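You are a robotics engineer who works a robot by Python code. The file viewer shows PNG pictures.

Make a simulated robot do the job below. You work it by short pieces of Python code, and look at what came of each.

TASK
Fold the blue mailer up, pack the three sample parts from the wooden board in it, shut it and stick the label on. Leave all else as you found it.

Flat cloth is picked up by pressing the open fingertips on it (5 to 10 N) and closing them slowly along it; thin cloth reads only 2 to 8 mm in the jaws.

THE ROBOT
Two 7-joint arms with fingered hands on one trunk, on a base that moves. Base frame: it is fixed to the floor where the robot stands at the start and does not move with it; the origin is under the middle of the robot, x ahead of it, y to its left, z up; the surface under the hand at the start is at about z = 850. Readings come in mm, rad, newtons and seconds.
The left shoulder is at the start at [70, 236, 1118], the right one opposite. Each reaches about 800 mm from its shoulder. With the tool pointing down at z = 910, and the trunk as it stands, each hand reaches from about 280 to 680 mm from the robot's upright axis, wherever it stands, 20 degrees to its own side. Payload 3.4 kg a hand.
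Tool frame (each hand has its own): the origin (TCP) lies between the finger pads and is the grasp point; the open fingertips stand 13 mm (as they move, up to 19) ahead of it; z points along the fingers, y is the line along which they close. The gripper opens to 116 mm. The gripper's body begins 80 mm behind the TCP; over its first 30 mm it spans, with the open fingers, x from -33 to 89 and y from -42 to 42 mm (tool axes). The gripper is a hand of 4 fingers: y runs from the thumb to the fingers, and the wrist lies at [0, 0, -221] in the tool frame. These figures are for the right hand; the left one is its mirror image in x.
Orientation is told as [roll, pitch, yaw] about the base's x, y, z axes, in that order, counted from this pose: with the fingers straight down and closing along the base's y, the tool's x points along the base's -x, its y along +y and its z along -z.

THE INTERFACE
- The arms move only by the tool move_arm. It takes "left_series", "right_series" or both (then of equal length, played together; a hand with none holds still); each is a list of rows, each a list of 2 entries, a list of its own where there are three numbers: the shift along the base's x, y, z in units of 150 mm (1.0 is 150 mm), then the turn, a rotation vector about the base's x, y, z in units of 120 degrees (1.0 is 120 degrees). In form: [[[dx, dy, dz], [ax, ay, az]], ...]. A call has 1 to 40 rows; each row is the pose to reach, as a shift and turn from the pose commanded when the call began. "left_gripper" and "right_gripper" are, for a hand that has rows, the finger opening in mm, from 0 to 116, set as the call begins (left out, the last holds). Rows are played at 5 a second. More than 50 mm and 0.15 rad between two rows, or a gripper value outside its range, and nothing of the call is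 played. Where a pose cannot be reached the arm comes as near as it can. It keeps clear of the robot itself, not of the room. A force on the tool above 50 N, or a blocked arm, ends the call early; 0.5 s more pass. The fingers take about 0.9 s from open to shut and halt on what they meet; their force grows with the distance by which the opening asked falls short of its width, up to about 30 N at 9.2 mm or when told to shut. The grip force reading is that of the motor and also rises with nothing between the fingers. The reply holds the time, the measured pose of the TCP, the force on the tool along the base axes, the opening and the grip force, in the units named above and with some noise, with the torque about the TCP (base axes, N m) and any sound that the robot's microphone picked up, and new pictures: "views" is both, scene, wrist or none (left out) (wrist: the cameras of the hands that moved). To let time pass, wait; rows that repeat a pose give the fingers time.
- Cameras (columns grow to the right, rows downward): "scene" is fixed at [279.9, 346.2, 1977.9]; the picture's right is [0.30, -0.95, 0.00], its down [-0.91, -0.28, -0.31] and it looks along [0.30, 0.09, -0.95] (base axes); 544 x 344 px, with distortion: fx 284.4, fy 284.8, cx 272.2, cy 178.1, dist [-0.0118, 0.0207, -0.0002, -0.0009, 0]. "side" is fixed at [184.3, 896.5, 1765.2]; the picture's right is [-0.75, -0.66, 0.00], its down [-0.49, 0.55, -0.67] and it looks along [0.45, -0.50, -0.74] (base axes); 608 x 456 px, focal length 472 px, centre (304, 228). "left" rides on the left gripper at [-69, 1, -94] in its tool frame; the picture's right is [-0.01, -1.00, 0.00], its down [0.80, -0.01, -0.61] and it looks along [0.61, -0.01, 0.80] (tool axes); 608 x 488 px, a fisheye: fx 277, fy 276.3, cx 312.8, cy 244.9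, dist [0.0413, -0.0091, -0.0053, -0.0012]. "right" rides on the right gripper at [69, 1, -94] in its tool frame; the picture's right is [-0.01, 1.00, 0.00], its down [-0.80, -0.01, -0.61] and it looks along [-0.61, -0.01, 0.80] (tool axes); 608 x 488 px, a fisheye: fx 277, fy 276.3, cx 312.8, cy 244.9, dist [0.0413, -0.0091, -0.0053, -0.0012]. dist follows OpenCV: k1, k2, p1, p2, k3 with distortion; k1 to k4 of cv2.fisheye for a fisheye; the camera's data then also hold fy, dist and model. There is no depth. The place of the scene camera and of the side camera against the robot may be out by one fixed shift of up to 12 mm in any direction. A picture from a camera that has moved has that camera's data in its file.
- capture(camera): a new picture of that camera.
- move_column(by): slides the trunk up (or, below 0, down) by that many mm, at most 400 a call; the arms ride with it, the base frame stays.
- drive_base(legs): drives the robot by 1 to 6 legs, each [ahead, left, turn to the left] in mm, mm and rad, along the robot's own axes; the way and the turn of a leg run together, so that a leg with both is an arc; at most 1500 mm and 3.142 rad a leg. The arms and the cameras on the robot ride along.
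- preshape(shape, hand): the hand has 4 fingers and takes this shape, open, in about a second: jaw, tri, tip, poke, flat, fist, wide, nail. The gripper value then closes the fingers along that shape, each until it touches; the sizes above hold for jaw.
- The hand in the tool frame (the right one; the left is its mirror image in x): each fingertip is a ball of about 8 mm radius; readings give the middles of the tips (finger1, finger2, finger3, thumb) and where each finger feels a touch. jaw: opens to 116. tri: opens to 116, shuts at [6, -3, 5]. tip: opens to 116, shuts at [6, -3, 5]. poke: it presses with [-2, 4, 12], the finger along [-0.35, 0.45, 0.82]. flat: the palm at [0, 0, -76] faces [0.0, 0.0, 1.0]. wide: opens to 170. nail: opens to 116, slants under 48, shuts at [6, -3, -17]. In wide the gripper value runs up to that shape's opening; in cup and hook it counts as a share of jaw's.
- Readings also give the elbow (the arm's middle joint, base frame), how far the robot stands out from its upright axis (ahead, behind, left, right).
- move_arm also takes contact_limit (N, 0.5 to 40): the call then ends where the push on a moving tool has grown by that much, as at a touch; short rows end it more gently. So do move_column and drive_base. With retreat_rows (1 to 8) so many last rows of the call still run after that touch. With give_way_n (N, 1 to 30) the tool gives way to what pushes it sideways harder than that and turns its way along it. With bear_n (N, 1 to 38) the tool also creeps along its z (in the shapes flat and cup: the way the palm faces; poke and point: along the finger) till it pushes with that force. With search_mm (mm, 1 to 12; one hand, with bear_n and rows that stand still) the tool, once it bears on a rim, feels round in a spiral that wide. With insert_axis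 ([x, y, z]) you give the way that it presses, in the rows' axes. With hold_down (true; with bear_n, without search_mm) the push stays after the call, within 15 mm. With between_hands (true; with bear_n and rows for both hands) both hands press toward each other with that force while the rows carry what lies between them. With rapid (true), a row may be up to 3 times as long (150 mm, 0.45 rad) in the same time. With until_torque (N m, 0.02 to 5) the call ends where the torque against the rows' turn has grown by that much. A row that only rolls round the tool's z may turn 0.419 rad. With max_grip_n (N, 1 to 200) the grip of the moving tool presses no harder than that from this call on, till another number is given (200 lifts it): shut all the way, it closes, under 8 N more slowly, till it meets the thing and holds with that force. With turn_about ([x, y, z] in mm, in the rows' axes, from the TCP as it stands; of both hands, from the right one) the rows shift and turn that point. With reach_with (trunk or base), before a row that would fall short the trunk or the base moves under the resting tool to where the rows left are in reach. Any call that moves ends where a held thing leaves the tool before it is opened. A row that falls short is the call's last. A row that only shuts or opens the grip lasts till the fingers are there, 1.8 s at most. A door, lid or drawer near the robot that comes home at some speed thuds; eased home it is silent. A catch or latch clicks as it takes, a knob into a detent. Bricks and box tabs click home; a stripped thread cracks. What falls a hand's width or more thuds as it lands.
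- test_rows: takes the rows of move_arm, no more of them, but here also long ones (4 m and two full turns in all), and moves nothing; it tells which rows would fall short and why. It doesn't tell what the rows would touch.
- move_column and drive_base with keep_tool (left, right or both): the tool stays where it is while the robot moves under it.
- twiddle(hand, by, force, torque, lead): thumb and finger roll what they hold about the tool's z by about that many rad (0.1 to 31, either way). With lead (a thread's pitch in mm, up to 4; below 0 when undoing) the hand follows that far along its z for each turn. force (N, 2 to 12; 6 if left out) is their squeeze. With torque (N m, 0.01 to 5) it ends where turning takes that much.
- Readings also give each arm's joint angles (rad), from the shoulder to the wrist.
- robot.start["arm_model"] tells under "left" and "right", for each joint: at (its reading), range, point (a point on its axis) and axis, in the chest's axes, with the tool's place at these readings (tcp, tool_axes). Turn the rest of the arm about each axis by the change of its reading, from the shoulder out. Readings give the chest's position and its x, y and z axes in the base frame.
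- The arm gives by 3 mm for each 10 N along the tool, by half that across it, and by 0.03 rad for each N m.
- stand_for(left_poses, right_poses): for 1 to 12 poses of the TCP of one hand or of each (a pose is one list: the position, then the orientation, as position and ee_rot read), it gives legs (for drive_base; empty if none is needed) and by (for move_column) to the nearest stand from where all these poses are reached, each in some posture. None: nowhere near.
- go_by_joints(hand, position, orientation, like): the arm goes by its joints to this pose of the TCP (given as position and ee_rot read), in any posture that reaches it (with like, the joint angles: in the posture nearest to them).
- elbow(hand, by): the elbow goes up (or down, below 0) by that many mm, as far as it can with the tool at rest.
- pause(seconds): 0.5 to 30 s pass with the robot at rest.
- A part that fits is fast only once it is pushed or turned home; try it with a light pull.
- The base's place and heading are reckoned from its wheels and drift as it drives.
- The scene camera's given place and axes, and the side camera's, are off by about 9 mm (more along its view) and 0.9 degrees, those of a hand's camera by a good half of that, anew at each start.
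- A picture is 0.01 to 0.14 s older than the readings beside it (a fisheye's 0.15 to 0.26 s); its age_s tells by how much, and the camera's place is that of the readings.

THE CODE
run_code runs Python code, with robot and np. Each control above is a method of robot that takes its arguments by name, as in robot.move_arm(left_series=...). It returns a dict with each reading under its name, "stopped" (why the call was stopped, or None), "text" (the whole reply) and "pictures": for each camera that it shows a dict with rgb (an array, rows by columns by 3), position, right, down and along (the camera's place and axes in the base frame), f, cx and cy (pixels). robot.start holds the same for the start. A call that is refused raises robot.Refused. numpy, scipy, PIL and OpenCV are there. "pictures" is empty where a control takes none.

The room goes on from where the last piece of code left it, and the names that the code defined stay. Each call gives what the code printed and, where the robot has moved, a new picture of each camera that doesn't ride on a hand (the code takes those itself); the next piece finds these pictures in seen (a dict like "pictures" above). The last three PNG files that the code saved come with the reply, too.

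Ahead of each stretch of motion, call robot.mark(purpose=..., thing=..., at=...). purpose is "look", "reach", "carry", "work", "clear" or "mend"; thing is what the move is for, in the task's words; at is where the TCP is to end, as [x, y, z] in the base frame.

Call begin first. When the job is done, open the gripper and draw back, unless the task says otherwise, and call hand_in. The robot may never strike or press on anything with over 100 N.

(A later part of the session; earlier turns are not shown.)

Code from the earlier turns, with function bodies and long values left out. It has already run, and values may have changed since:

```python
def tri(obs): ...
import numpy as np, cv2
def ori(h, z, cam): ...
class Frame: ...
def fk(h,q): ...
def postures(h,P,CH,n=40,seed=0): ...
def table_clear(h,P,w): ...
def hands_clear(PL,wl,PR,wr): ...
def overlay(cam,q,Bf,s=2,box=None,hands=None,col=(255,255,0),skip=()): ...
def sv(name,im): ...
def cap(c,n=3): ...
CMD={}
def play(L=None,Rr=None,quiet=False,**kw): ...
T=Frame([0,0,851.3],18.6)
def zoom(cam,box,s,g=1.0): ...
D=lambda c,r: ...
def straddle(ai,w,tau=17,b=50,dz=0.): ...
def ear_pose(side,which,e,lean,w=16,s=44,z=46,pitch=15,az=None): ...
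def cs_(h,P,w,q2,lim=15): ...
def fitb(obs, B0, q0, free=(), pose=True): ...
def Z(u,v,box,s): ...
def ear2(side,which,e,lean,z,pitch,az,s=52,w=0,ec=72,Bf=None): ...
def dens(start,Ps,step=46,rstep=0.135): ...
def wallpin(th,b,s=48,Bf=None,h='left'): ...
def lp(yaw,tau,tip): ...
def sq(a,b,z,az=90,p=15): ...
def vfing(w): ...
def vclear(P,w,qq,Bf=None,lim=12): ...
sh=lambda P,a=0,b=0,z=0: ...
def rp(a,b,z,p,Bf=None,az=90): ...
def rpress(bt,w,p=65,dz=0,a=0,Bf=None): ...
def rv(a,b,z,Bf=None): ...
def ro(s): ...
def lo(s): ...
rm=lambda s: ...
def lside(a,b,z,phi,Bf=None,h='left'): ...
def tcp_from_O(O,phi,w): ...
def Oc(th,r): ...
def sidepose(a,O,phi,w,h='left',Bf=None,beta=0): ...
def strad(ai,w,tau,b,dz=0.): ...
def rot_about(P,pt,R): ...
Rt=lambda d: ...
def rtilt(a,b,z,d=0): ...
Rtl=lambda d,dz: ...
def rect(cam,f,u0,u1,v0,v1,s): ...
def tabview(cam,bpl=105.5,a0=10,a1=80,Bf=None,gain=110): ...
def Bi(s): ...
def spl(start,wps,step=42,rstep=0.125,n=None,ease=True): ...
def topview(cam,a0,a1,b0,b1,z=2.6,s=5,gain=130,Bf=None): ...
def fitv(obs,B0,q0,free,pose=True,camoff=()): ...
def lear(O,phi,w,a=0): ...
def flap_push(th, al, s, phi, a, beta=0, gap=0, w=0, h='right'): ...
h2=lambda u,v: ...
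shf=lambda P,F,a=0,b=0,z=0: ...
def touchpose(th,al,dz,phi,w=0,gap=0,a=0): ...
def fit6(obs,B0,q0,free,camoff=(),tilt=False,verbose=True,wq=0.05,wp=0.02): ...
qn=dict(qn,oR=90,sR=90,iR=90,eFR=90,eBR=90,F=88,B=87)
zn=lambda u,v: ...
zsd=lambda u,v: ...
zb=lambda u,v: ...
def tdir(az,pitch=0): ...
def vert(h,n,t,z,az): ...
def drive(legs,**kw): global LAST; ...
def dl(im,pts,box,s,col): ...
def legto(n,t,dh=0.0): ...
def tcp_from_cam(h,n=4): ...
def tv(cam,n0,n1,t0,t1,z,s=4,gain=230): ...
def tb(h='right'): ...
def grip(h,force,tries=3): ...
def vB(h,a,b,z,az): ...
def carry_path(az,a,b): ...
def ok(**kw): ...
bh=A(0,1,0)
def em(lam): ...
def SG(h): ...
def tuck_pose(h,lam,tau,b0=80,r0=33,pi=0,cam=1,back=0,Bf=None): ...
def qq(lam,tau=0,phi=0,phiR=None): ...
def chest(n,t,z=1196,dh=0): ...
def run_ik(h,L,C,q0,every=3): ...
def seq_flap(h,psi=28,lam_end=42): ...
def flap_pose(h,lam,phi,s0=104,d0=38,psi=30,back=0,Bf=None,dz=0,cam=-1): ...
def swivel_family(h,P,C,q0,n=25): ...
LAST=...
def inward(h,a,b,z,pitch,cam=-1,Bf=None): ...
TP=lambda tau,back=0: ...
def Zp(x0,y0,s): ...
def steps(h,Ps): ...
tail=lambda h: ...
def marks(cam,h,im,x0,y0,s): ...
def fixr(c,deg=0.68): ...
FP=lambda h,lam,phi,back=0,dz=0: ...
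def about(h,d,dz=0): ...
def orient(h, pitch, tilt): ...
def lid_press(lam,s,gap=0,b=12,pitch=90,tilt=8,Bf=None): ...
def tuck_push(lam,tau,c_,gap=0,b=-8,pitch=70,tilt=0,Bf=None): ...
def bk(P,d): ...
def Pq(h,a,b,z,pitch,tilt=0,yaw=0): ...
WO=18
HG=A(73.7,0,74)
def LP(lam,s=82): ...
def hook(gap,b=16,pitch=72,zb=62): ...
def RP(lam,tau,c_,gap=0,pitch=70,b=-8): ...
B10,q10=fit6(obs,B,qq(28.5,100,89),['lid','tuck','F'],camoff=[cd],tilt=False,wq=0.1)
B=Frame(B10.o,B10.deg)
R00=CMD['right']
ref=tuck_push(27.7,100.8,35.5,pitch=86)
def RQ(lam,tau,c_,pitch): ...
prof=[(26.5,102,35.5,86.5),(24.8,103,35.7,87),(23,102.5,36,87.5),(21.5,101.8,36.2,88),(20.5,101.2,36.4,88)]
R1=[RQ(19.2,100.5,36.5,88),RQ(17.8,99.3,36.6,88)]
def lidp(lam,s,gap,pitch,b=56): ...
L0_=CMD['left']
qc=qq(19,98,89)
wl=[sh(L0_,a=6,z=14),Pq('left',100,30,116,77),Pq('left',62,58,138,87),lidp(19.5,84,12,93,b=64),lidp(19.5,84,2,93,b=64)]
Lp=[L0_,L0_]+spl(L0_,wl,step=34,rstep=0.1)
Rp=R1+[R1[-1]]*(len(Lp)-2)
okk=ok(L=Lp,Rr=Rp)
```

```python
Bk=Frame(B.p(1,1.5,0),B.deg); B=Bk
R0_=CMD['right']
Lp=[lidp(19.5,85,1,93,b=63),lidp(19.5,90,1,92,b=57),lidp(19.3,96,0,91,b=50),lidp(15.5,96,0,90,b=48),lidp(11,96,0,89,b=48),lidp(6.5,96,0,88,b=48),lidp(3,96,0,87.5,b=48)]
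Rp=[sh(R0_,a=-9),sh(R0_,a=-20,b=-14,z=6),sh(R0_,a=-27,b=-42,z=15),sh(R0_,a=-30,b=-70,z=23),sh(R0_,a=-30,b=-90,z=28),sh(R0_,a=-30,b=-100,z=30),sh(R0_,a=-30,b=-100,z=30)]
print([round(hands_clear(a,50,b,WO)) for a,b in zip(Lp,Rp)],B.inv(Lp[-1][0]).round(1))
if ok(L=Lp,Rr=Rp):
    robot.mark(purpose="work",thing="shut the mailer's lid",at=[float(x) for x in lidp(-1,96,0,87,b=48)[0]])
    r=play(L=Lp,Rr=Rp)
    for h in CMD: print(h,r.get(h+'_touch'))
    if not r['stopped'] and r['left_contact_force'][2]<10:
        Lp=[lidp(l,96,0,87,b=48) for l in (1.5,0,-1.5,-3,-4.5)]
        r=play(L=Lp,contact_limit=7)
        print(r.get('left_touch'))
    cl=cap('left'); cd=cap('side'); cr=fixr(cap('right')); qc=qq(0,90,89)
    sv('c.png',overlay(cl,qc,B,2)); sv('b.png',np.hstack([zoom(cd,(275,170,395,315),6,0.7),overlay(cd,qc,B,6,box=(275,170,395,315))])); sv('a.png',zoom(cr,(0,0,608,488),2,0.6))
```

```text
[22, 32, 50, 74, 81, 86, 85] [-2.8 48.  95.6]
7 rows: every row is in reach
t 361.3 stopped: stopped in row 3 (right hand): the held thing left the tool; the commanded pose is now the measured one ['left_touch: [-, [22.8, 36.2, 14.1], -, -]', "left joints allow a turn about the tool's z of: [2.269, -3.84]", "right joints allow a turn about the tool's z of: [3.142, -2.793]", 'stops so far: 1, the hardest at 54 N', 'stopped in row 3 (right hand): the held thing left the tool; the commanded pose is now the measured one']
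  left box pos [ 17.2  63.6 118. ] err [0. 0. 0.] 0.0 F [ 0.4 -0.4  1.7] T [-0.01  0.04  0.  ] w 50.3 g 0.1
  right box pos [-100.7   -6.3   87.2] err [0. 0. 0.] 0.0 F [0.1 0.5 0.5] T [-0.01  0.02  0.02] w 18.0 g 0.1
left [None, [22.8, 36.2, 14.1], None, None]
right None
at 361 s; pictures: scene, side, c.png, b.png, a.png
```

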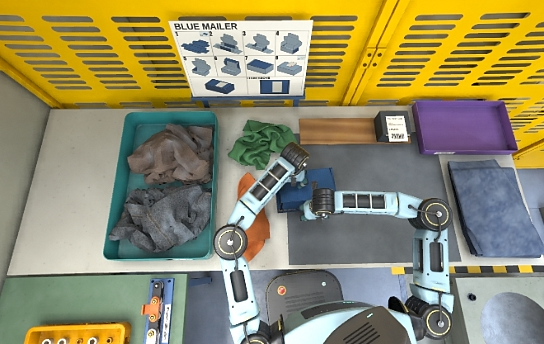

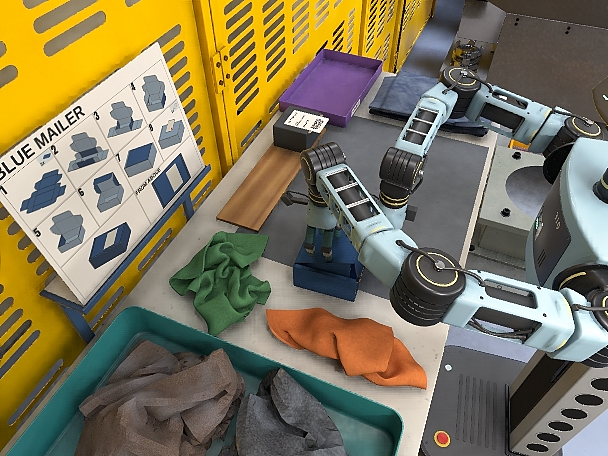

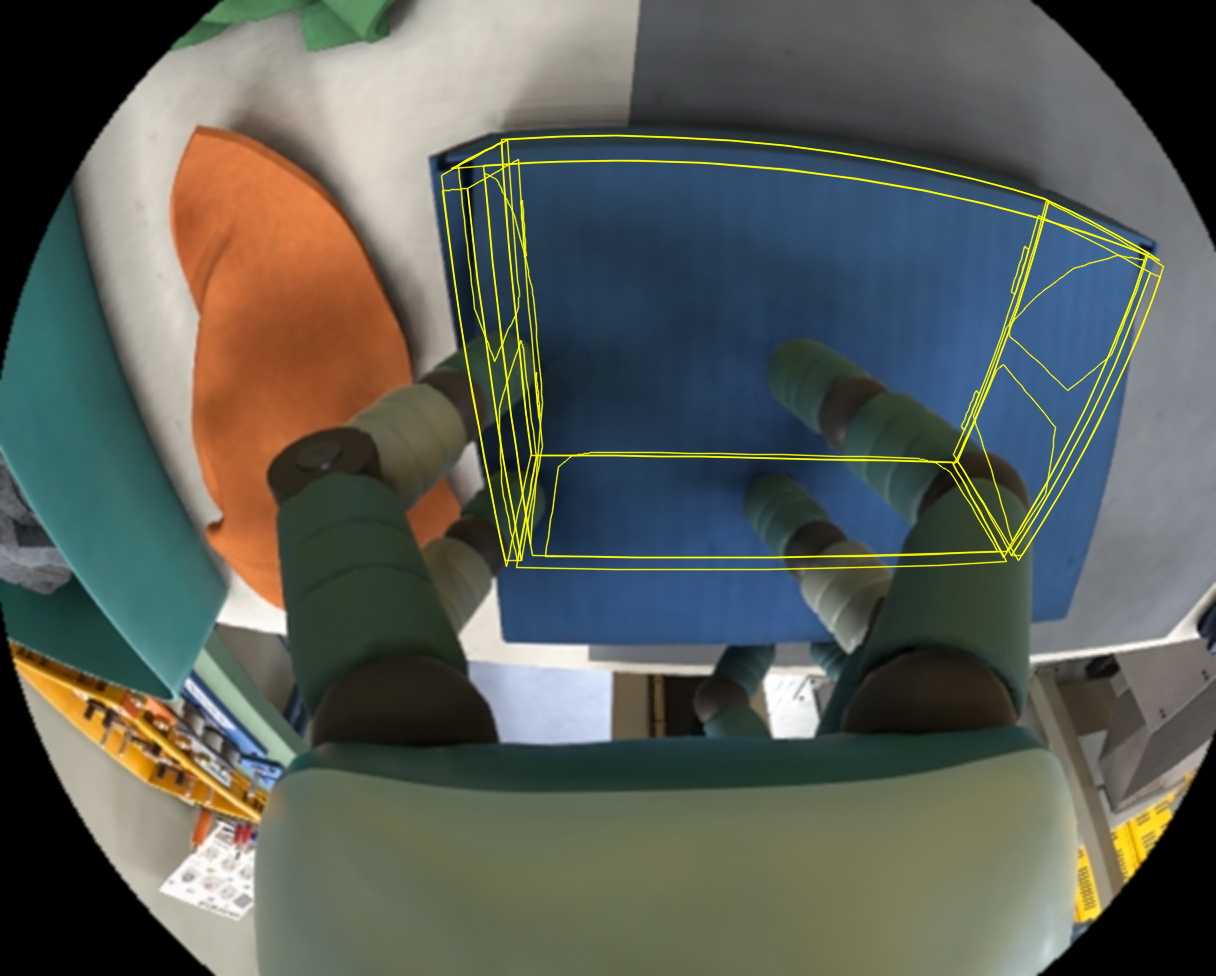

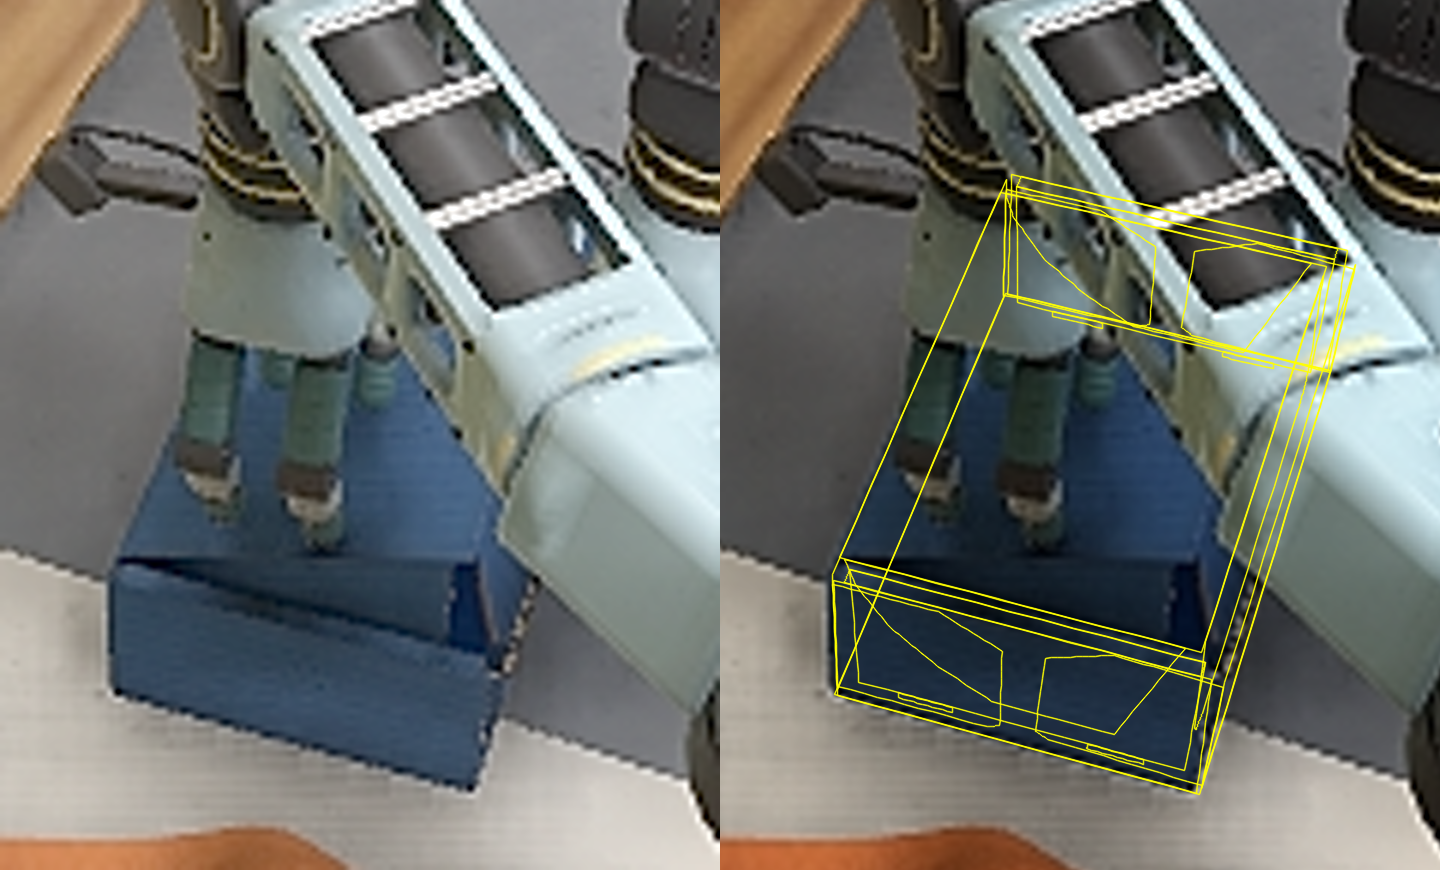

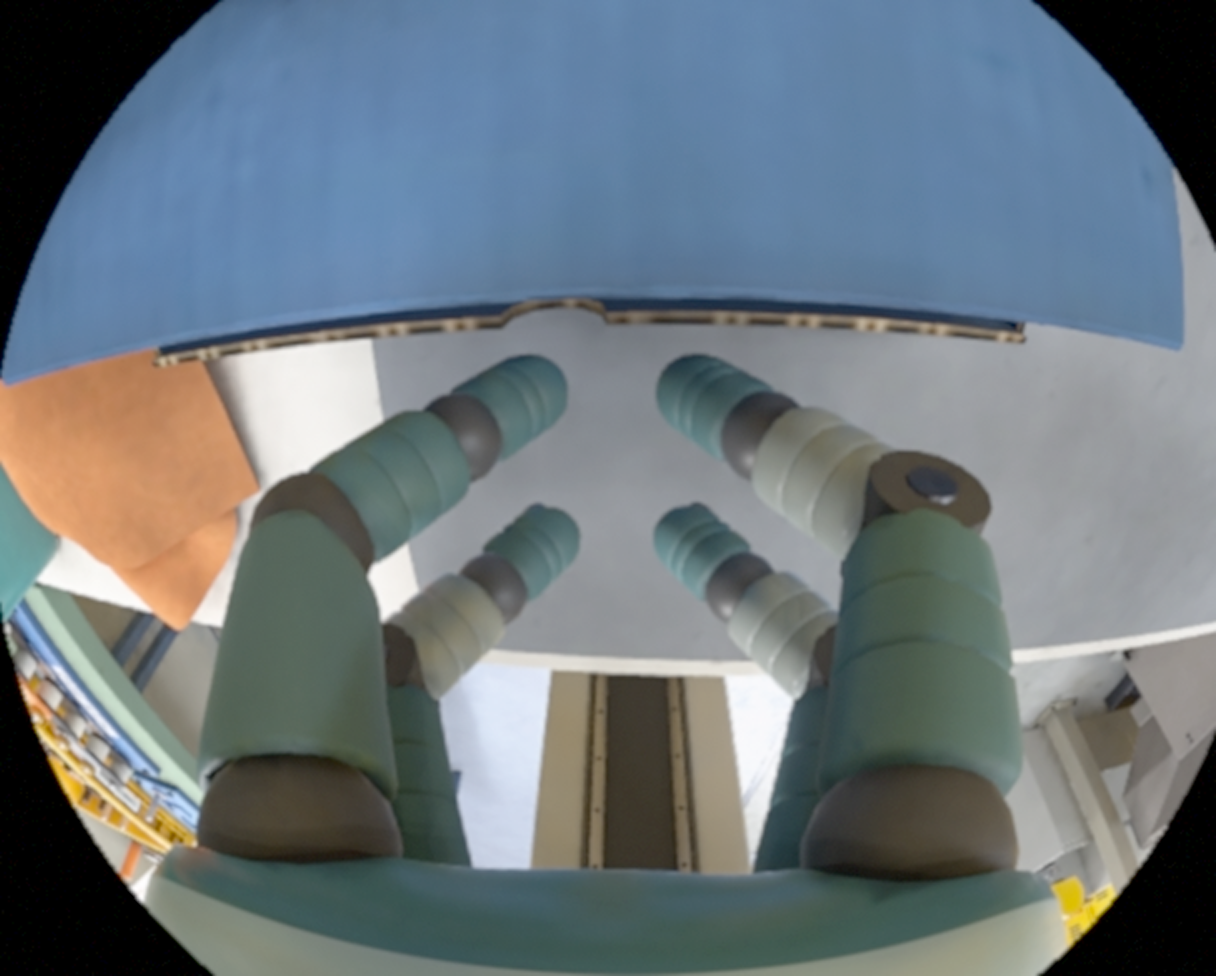

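```python
B=Frame(B.p(1.5,0.5,0),B.deg)
Lp=[lidp(19.8,90,2.5,92,b=57),lidp(19.6,96,1.5,91,b=50),lidp(16,96,0,90,b=48),lidp(11.5,96,0,89,b=48),lidp(7,96,0,88,b=48),lidp(3,96,0,87.5,b=48)]
Rp=[sh(R0_,a=-20,b=-16,z=7),sh(R0_,a=-27,b=-42,z=15),sh(R0_,a=-30,b=-70,z=23),sh(R0_,a=-30,b=-90,z=28),sh(R0_,a=-30,b=-100,z=30),sh(R0_,a=-30,b=-100,z=30)]
print([round(hands_clear(a,50,b,WO)) for a,b in zip(Lp,Rp)],steps('left',Lp),steps('right',Rp))
r=play(L=Lp,Rr=Rp,right_gripper=26)
for h in CMD: print(h,r.get(h+'_touch'))
if not r['stopped'] and r['left_contact_force'][2]<10:
    Lp=[lidp(l,96,0,87,b=48) for l in (1.5,0,-1.5,-3,-4.5)]
    r=play(L=Lp,contact_limit=7)
    print(r.get('left_touch'))
cl=cap('left'); cd=cap('side'); cr=fixr(cap('right')); qc=qq(0,90,89)
sv('c.png',overlay(cl,qc,B,2)); sv('b.png',np.hstack([zoom(cd,(275,170,395,315),6,0.7),overlay(cd,qc,B,6,box=(275,170,395,315))])); sv('a.png',zoom(cr,(0,0,608,488),2,0.6))
```

```text
[34, 51, 75, 83, 87, 87] (np.float64(9.4), np.float64(0.018)) (np.float64(29.3), np.float64(0.006))
t 362.9 stopped: None ['left_touch: [-, -, [22.5, -36.4, 12.8], -]', "left joints allow a turn about the tool's z of: [2.269, -3.665]", "right joints allow a turn about the tool's z of: [3.665, -2.793]", 'stops so far: 1, the hardest at 54 N']
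  left box pos [-3.2 47.3 96.8] err [-0.4 -0.7  1.2] 0.003 F [1.5 0.1 2.3] T [-0.11  0.03  0.02] w 50.1 g 0.1
  right box pos [-125.2 -109.   118.7] err [-0.4 -0.4  1.6] 0.01 F [-0.2  0.2  0.1] T [0.01 0.02 0.  ] w 26.3 g 0.0
left [None, None, [22.5, -36.4, 12.8], None]
right None
t 364.4 stopped: None ['left_touch: [-, [23.1, 36.0, 13.7], [22.6, -36.6, 13.6], -]', "left joints allow a turn about the tool's z of: [2.443, -3.665]", 'stops so far: 1, the hardest at 54 N']
  left box pos [-4.2 46.2 85.4] err [-0.  -1.8  2.2] 0.002 F [ 1.  -0.3  6.3] T [0.11 0.14 0.01] w 50.0 g 0.1
  right box pos [-125.5 -109.   118.8] err [-0.6 -0.5  1.7] 0.01 F [0.2 0.5 0.2] T [ 0.02 -0.03  0.02] w 26.3 g 0.1
[None, [23.1, 36.0, 13.7], [22.6, -36.6, 13.6], None]
at 364 s; pictures: scene, side, c.png, b.png, a.png
```

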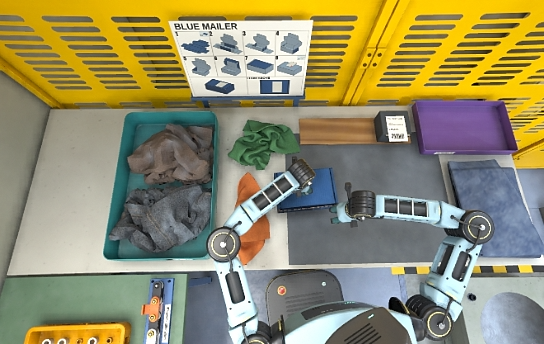

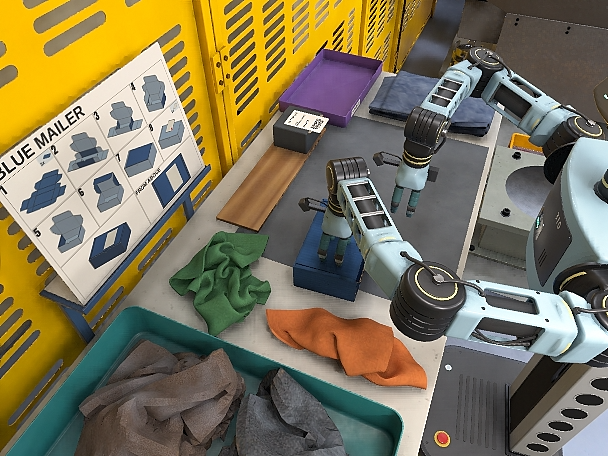

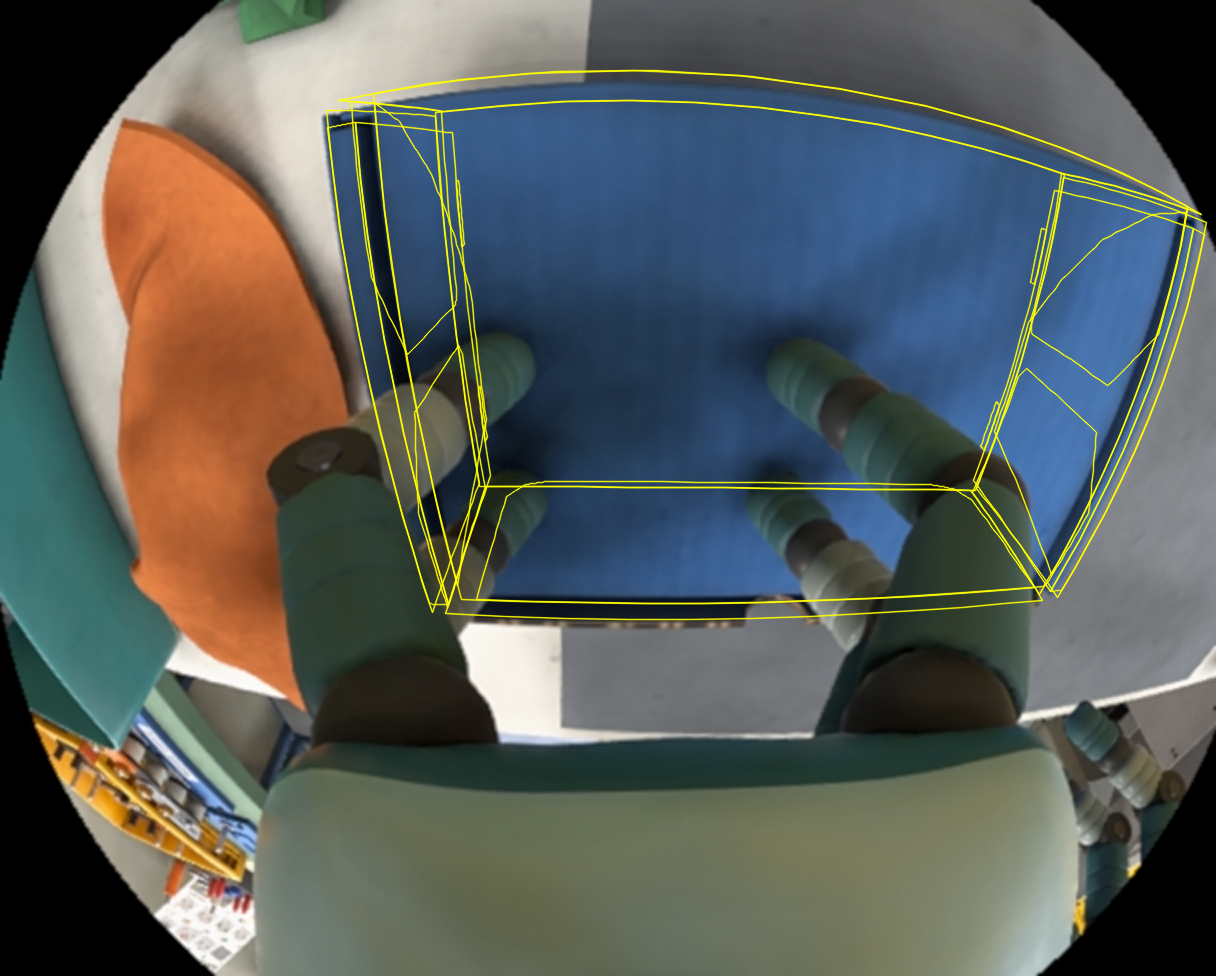

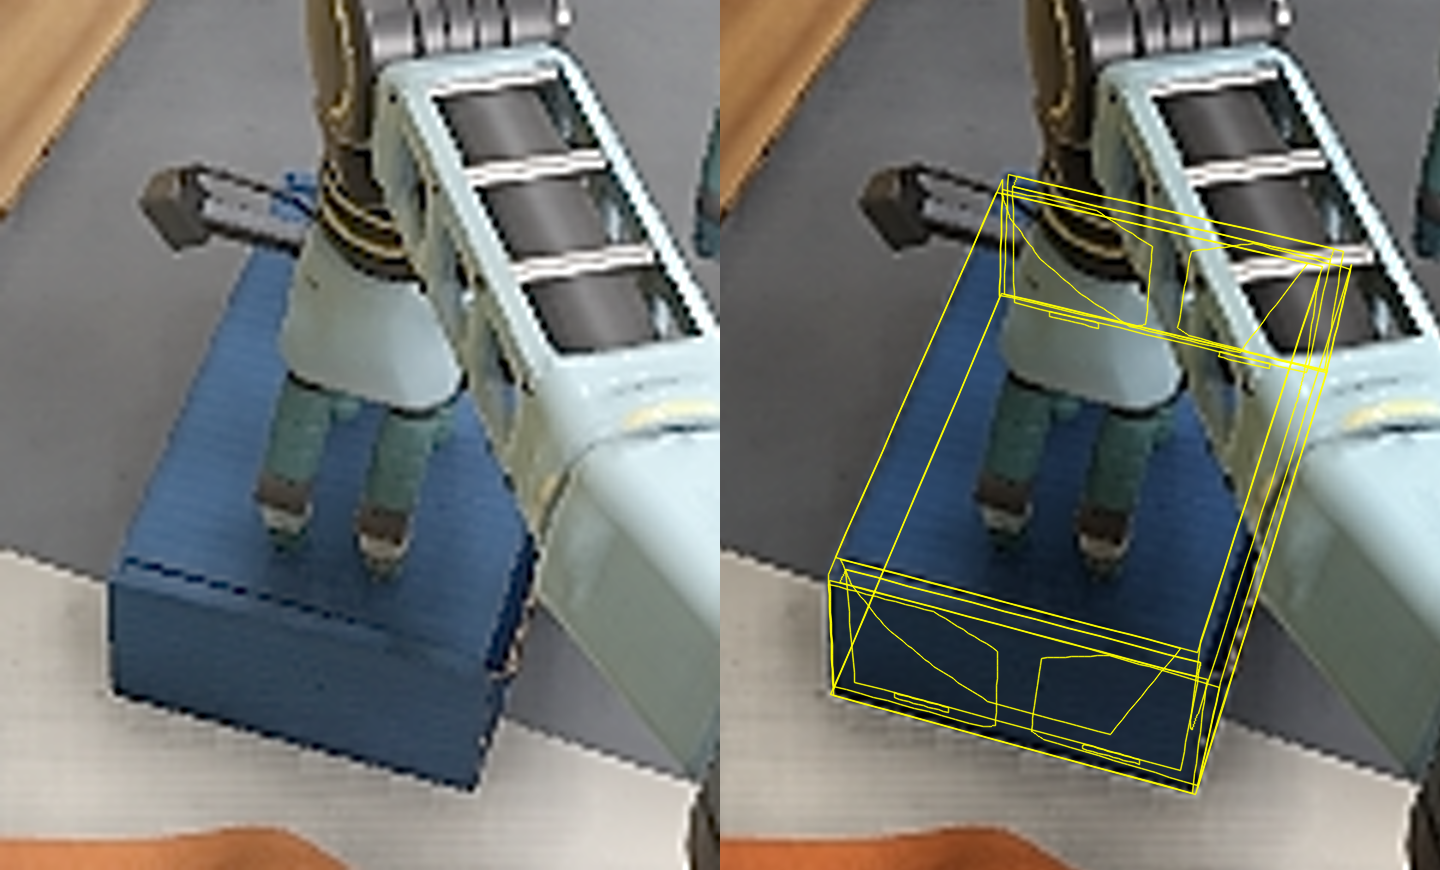

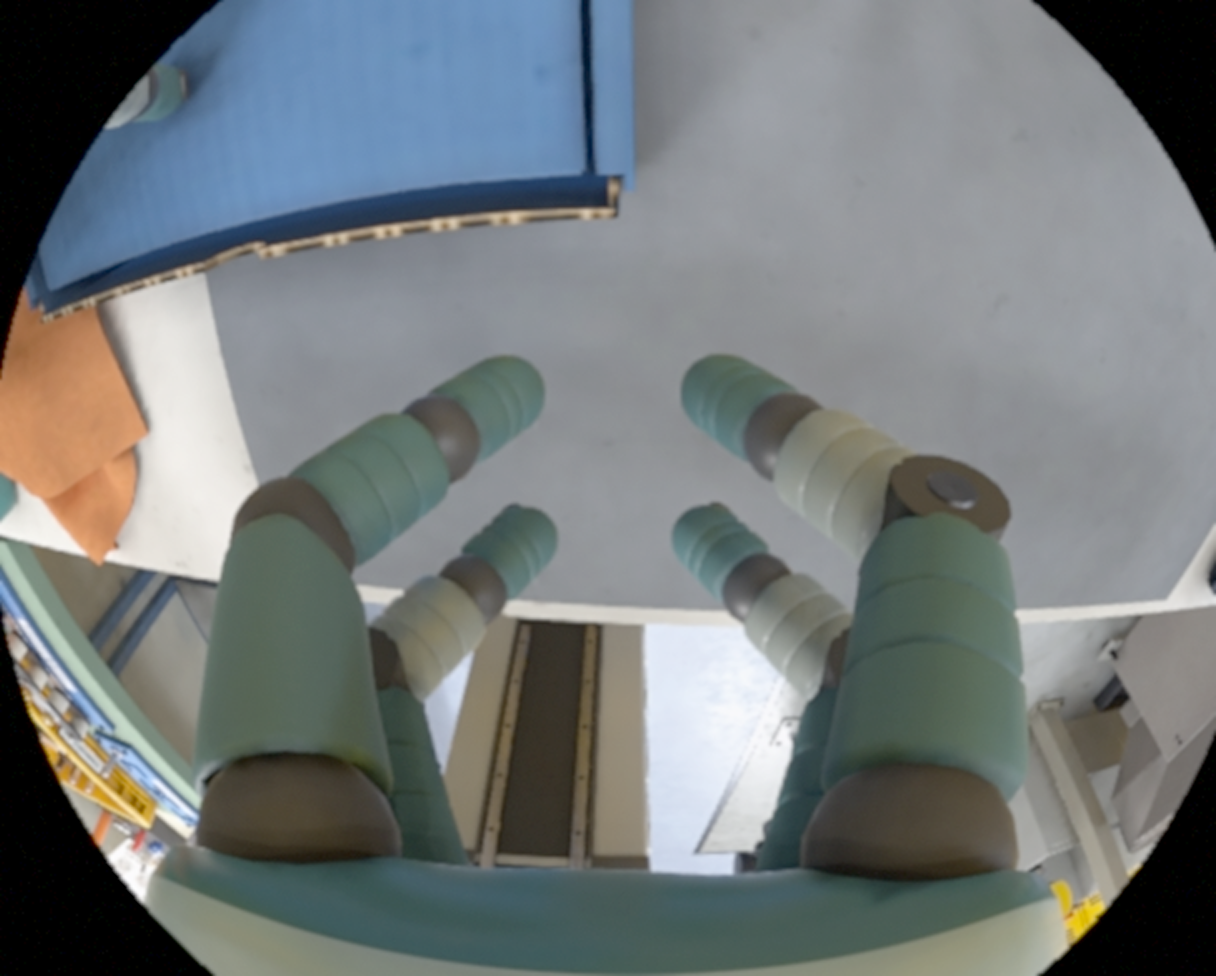

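```python
cd=cap('side',8); cs=cap('scene',8)
def rect_sheet(cam,pts,W_=1200,H_=840):
    M=cv2.getPerspectiveTransform(np.float32(pts),np.float32([[0,0],[W_,0],[W_,H_],[0,H_]]))
    return cv2.warpPerspective(cam['rgb'],M,(W_,H_),flags=cv2.INTER_LANCZOS4)
sv('a.png',zoom(cd,(60,110,220,300),7,0.8))
sv('b.png',zoom(cs,(165,15,320,102),9,0.8))
sv('c.png',np.hstack([zoom(cd,(265,100,335,160),10,0.8),cv2.resize(zoom(cs,(368,102,418,148),13,0.8),(652,600))]))
```

```text
at 364 s; pictures: a.png, b.png, c.png
```

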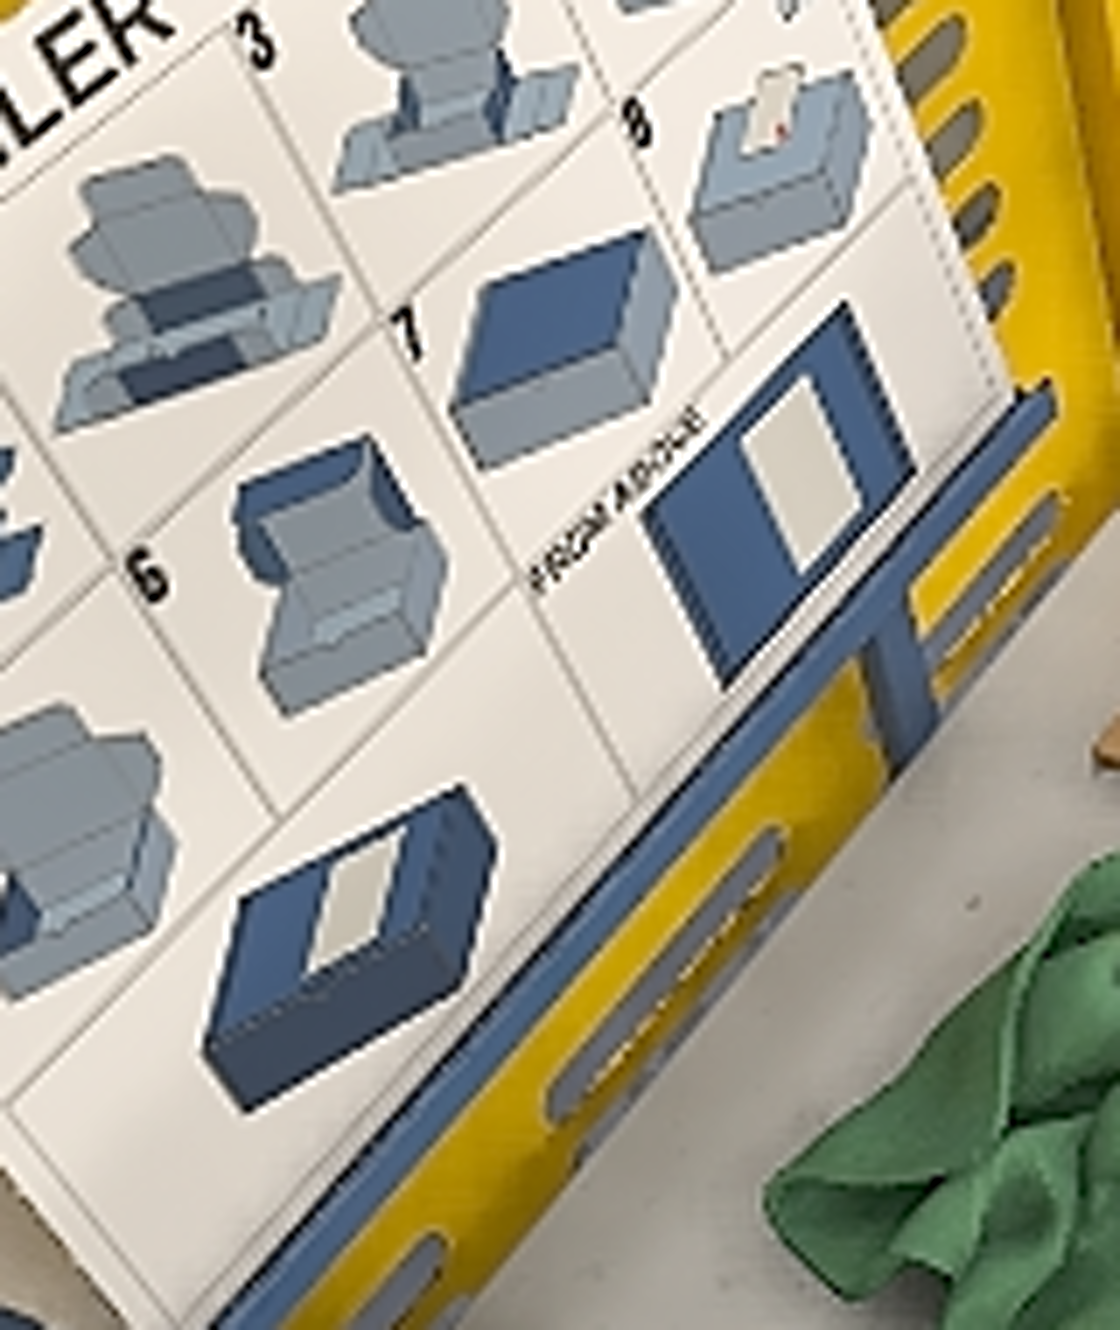

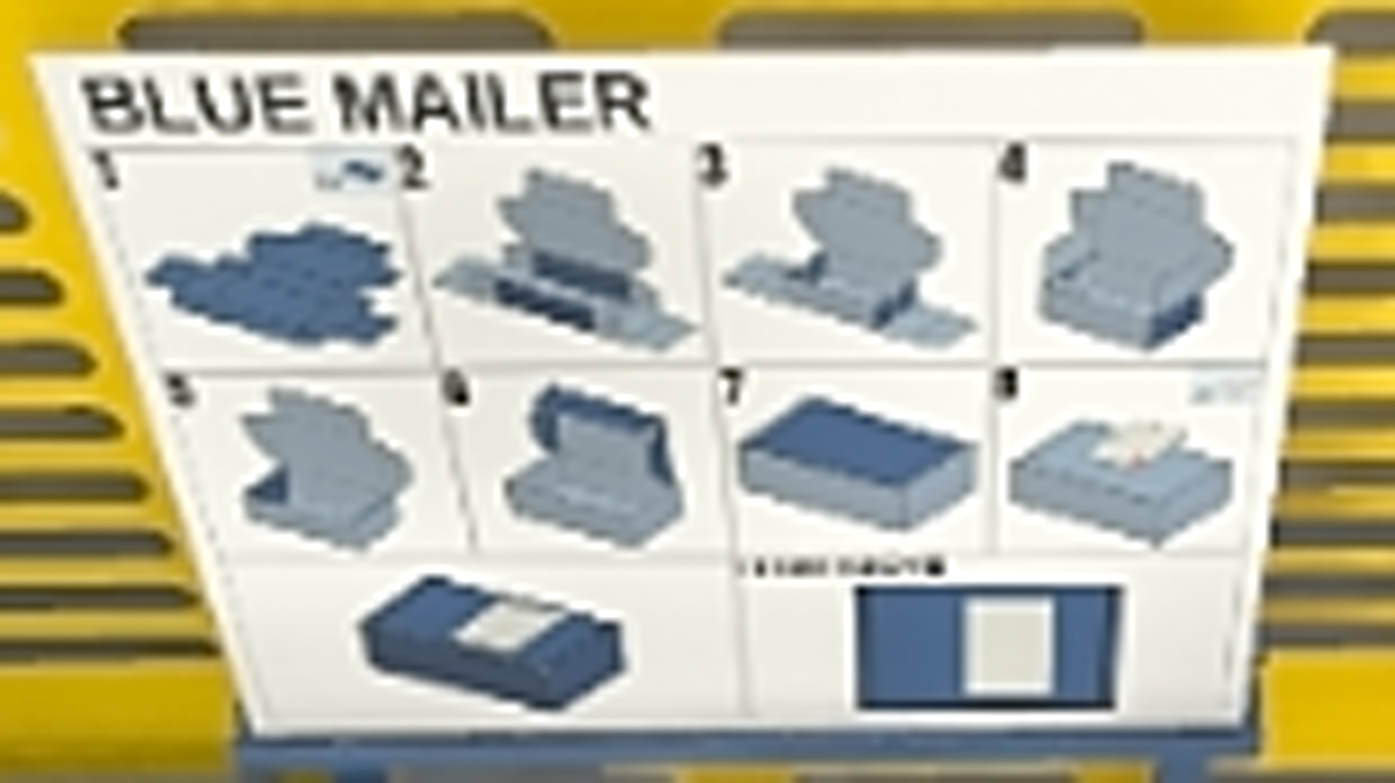

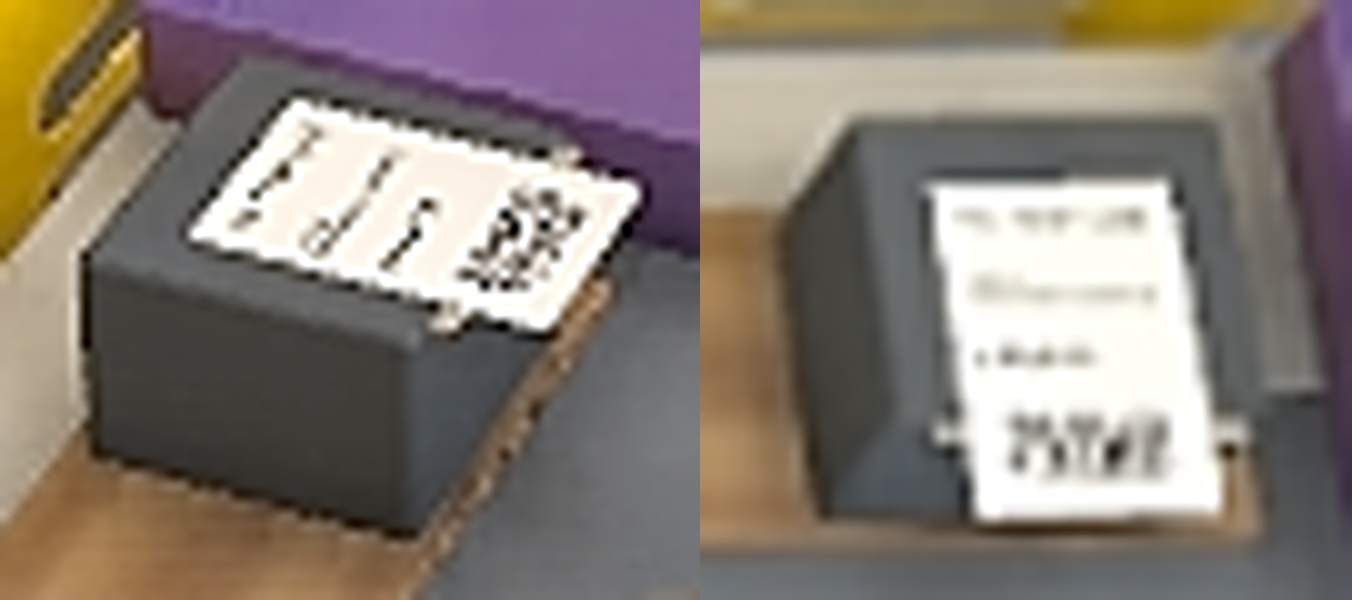

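```python
M=cv2.getPerspectiveTransform(np.float32([[640,512],[843,300],[918,472],[725,692]]),np.float32([[74.5,114.7],[74.5,-114.7],[-74.5,-114.7],[-74.5,114.7]]))
lab=cv2.perspectiveTransform(np.float32([[[741,428],[806,373],[865,505],[801,575]]]),M)[0]; print(lab.round(1),lab.mean(0).round(1))
M=cv2.getPerspectiveTransform(np.float32([[855,586],[1122,584],[1114,710],[858,712]]),np.float32([[74.5,114.7],[74.5,-114.7],[-74.5,-114.7],[-74.5,114.7]]))
lab=cv2.perspectiveTransform(np.float32([[[963,598],[1056,597],[1053,696],[966,697]]]),M)[0]; print(lab.round(1),lab.mean(0).round(1))
zd=Zp(265,100,10); zs0=Zp(368,102,13); zs=lambda x,y: zs0((x-700)*650/652,y*598/600)
for nm,u1,u2 in [('FL',zs(977,518),zd(547,333)),('FR',zs(1224,513),zd(648,186)),('BL',zs(924,183),zd(186,237)),('BR',zs(1168,180),zd(293,97))]:
    p=tri([(cs,u2*0+u1),(cd,u2)]); p=p[0] if isinstance(p,tuple) else p; print(nm,T.inv(p).round(1))
def lab_pose(p,az,pitch,cam=-1):
    z=tdir(az,pitch); return (p,ori('right',z,tdir(az+90*cam,0)))
x_,y_,hd=LAST['robot x, y, heading']; Cn=Frame(np.array(LAST['chest position']),np.degrees(hd)); print(T.inv(Cn.o),Cn.deg-18.6)
for cam in (-1,1):
  for nm,P in [('pick',lab_pose(T.p(880,-293,83),0,3,cam)),('place',lab_pose(B.p(-42,-19,112),4.8,21,cam))]:
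    o=postures('right',P,Cn,24); print(nm,cam,len(o))
    for x in o[::max(1,len(o)//6)]: print('     %.2f'%x[0],x[1].round(2),x[2].round(0))
```

```text
[[ 62.4  12.2]
 [ 54.8 -58.1]
 [-58.6 -58.3]
 [-57.3  17.5]] [  0.3 -21.7]
[[ 59.9  21.8]
 [ 60.3 -58.4]
 [-56.7 -59.5]
 [-57.1  18.1]] [  1.6 -19.5]
FL [ 865.4 -256.9   83.5]
FR [ 864.  -332.4   86.6]
BL [ 980.4 -255.9   86.1]
BR [ 980.8 -334.4   86.1]
[155.537  27.317 269.6  ] 7.6414670169917045
pick -1 19
     0.33 [ 0.37  0.    0.46  1.56 -2.53  0.51 -0.73] [ 192. -250. -245.]
     0.22 [ 0.25  0.49  0.01  1.56  0.11 -0.33 -2.78] [ 156. -366. -226.]
     0.06 [ 0.66 -0.34  0.92  1.56 -2.53  0.75 -1.29] [ 243. -168. -199.]
     0.95 [ 0.36  0.88 -0.43  1.56 -0.47 -0.4  -1.73] [ 157. -441. -162.]
     0.95 [ 0.48  0.99 -0.65  1.56 -0.56 -0.46 -1.48] [ 163. -457. -135.]
     0.95 [ 0.85  1.13 -1.19  1.56 -0.63 -0.58 -1.14] [ 180. -474.  -84.]
     0.02 [-1.13  2.42  0.22  1.56  2.69  0.97  2.86] [ 269. -413.   64.]
place -1 16
     0.29 [ 0.09 -0.12 -0.81  2.19 -0.82 -1.37 -2.56] [ 111. -185. -267.]
     0.33 [ 0.15 -0.06 -0.84  2.19 -0.78 -1.42 -2.5 ] [ 127. -200. -266.]
     0.18 [-0.02 -0.22 -0.76  2.19  2.26  1.27  0.5 ] [  84. -159. -263.]
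     0.33 [ 0.36  0.11 -0.95  2.19 -0.63 -1.58 -2.31] [ 180. -245. -251.]
     0.03 [-0.16 -0.37 -0.72  2.19 -0.95 -1.12 -2.77] [  49. -121. -248.]
     0.02 [-0.17 -0.38 -0.72  2.19 -0.96 -1.11 -2.78] [  47. -118. -247.]
     0.33 [ 0.51  0.21 -1.05  2.19 -0.52 -1.67 -2.17] [ 214. -270. -230.]
     0.02 [ 0.81  0.33 -1.26  2.19  2.84  1.79  1.23] [ 267. -301. -178.]
pick 1 15
     0.41 [ 0.37  0.    0.45  1.56  0.61 -0.51 -0.72] [ 191. -251. -245.]
     0.69 [ 0.28  0.29  0.19  1.56  0.4  -0.37 -0.16] [ 166. -321. -243.]
     0.87 [ 0.26  0.46  0.03  1.56  0.15 -0.33  0.29] [ 157. -361. -229.]
     0.04 [ 0.68 -0.36  0.96  1.56  0.61 -0.77 -1.32] [ 247. -163. -194.]
     0.22 [ 0.39  0.91 -0.49  1.56  2.64  0.42 -1.66] [ 158. -446. -155.]
     0.95 [ 0.56  1.05 -0.78  1.56 -0.6  -0.49  1.77] [ 167. -464. -120.]
     0.82 [ 1.18  1.16 -1.62  1.56 -0.64 -0.65  2.18] [ 193. -477.  -53.]
     0.02 [-1.13  2.43  0.21  1.56 -0.45 -0.97  2.86] [ 270. -412.   64.]
place 1 13
     0.21 [ 0.01 -0.19 -0.77  2.19 -0.86 -1.3   0.52] [  91. -166. -265.]
     0.17 [-0.04 -0.24 -0.76  2.19 -0.89 -1.25  0.48] [  79. -154. -262.]
     0.02 [-0.17 -0.38 -0.72  2.19 -0.96 -1.11  0.36] [  46. -118. -247.]
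     0.33 [ 0.46  0.18 -1.02  2.19 -0.56 -1.65  0.92] [ 203. -262. -238.]
     0.17 [ 1.25  0.39 -1.6   2.19  0.04 -1.84  1.62] [ 317. -316.  -84.]
     0.02 [ 1.59  0.34 -1.86  2.19 -2.84  1.79 -1.22] [ 334. -304.   -2.]
     0.28 [ 2.23 -0.02 -2.28  2.19 -2.38  1.45 -0.65] [ 294. -212.  153.]
at 364 s; pictures: none, as the robot has not moved
```

```python
Ppre=lab_pose(T.p(822,-294.5,88),0,3)
o=postures('right',Ppre,Cn,40); o=[x for x in o if x[1][5]<0 and abs(x[1][4])<1.5]
for x in o: print('     %.2f'%x[0],x[1].round(2),T.inv(Cn.p(*x[2])).round(0))
q0=np.array(LAST['right_joint angles']); print(q0)
f=fk('right',q0); print(type(f),[np.shape(x) for x in f])
```

```text
0.23 [ 0.27 -0.18  0.59  1.83  0.63 -0.67  2.29] [ 344. -155.   14.]
     0.31 [ 0.02  0.52  0.1   1.83  0.06 -0.39 -2.69] [ 306. -332.   34.]
     0.02 [ 0.45 -0.38  0.82  1.83  0.63 -0.82  1.99] [ 373. -100.   43.]
     0.49 [ 0.01  0.59  0.06  1.83 -0.04 -0.39 -2.51] [ 306. -348.   44.]
     0.59 [ 0.01  0.63  0.03  1.83 -0.1  -0.39 -2.42] [ 307. -356.   50.]
     0.68 [ 0.01  0.76 -0.06  1.83 -0.27 -0.41 -2.12] [ 310. -381.   71.]
     0.68 [ 0.01  0.77 -0.06  1.83 -0.28 -0.42 -2.1 ] [ 310. -383.   72.]
     0.68 [ 0.02  0.82 -0.1   1.83 -0.33 -0.43 -2.01] [ 312. -390.   80.]
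     0.68 [ 0.05  0.94 -0.2   1.83 -0.45 -0.47 -1.77] [ 318. -409.  104.]
     0.68 [ 0.08  1.02 -0.29  1.83 -0.51 -0.51 -1.62] [ 324. -420.  121.]
     0.68 [ 0.21  1.16 -0.5   1.83 -0.58 -0.58 -1.4 ] [ 336. -435.  154.]
     0.68 [ 0.29  1.21 -0.62  1.83 -0.6  -0.61 -1.31] [ 342. -439.  168.]
     0.68 [ 0.29  1.21 -0.62  1.83 -0.6  -0.61 -1.31] [ 342. -439.  168.]
     0.68 [ 0.77  1.32 -1.2   1.83 -0.64 -0.7  -1.1 ] [ 360. -446.  209.]
     0.68 [ 0.78  1.32 -1.21  1.83 -0.64 -0.71 -1.09] [ 360. -446.  210.]
     0.68 [ 0.83  1.33 -1.27  1.83 -0.64 -0.71 -1.08] [ 362. -446.  213.]
     0.68 [ 1.24  1.33 -1.74  1.83 -0.64 -0.77 -0.97] [ 373. -445.  235.]
     0.05 [ 1.77 -0.35  2.36  1.83  0.15 -1.3   0.82] [504. -90. 304.]
[ 1.791  0.728 -1.573  2.054 -1.4    1.609 -0.197]
<class 'tuple'> [(3,), (3, 3), (7, 3)]
at 364 s; pictures: none, as the robot has not moved
```

```python
def trace(q0,q1,n=12):
    for s in np.linspace(0,1,n+1):
        p,R_,js=fk('right',q0+(q1-q0)*s); P=Cn.P(p,R_)
        z=T.R.T@P[1][:,2]
        print('%.2f'%s,T.inv(P[0]).round(0),'az %.0f pitch %.0f'%(np.degrees(np.arctan2(z[1],z[0])),np.degrees(np.arcsin(-z[2]))),'el',T.inv(Cn.p(*js[3])).round(0),'wr',T.inv(P[0]-221*P[1][:,2]).round(0),'tab %.0f'%table_clear('right',P,26)[0] if isinstance(table_clear('right',P,26),tuple) else 'tab %.0f'%table_clear('right',P,26),cs_('right',P,26,qq(0,90,89),40))
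q1=o[-2][1]; trace(q0,q1)
```

```text
0.00 [561. -29. 120.] az 13 pitch 87 el [ 491. -330.  319.] wr [551. -32. 340.] tab 106 {}
0.08 [560.  -2. 108.] az 100 pitch 78 el [ 486. -341.  307.] wr [568. -48. 323.] tab 90 {'F': (31.9, 7), 'lid': (39.0, 7), 'tuck': (39.2, 7), 'eFR': (34.9, 7), 'oR': (35.0, 7), 'sR': (37.0, 7), 'iR': (37.0, 7)}
0.17 [566.  23. 104.] az 101 pitch 66 el [ 480. -353.  295.] wr [583. -66. 305.] tab 82 {'F': (21.5, 7), 'lid': (29.4, 7), 'tuck': (29.4, 7), 'eFR': (39.2, 7), 'oR': (36.1, 3), 'sR': (38.1, 4), 'iR': (38.1, 4)}
0.25 [580.  43. 107.] az 97 pitch 54 el [ 473. -364.  285.] wr [596. -85. 286.] tab 81 {'F': (11.2, 7), 'lid': (16.4, 7), 'tuck': (16.4, 7), 'eFR': (31.1, 3), 'oR': (28.6, 3), 'sR': (27.4, 3), 'iR': (27.4, 3), 'dR': (31.4, 3)}
0.33 [602.  55. 113.] az 92 pitch 44 el [ 465. -375.  275.] wr [ 607. -105.  266.] tab 85 {'F': (15.9, 7), 'lid': (9.5, 7), 'tuck': (9.6, 7), 'eFR': (32.0, 3), 'oR': (29.6, 3), 'sR': (25.0, 3), 'iR': (25.0, 3), 'dR': (23.8, 3)}
0.42 [634.  57. 121.] az 84 pitch 34 el [ 456. -385.  266.] wr [ 615. -126.  244.] tab 91 {'F': (22.4, 3), 'lid': (15.3, 3), 'tuck': (20.1, 7), 'eFR': (31.0, 3), 'oR': (29.6, 3), 'sR': (24.8, 3), 'iR': (24.8, 3), 'dR': (22.3, 3)}
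0.50 [671.  45. 128.] az 76 pitch 25 el [ 446. -395.  258.] wr [ 621. -148.  223.] tab 90 {'F': (31.7, 3), 'lid': (15.0, 3), 'tuck': (23.1, 3), 'eFR': (29.3, 3), 'oR': (21.5, 3), 'sR': (18.0, 3), 'iR': (18.0, 3), 'dR': (16.6, 3)}
0.58 [712.  20. 132.] az 65 pitch 18 el [ 436. -405.  252.] wr [ 625. -171.  201.] tab 88 {'B': (38.6, 7), 'lid': (17.0, 3), 'eFR': (29.1, 3), 'eBR': (22.5, 3), 'oR': (12.8, 3), 'sR': (12.8, 3), 'iR': (14.5, 3), 'dR': (17.0, 3)}
0.67 [752. -20. 131.] az 54 pitch 13 el [ 424. -414.  246.] wr [ 625. -194.  180.] tab 83 {'B': (27.4, 7), 'lid': (24.4, 3), 'eBR': (25.5, 3), 'oR': (16.7, 3), 'sR': (16.7, 3), 'iR': (20.8, 3), 'dR': (24.4, 3)}
0.75 [787. -73. 125.] az 42 pitch 9 el [ 412. -423.  241.] wr [ 623. -219.  158.] tab 75 {}
0.83 [ 812. -139.  114.] az 28 pitch 6 el [ 399. -431.  238.] wr [ 619. -243.  138.] tab 63 {}
0.92 [ 825. -214.  102.] az 14 pitch 4 el [ 386. -438.  236.] wr [ 611. -269.  118.] tab 50 {}
1.00 [ 822. -295.   88.] az 0 pitch 3 el [ 373. -445.  235.] wr [ 601. -295.  100.] tab 36 {}
at 364 s; pictures: none, as the robot has not moved
```

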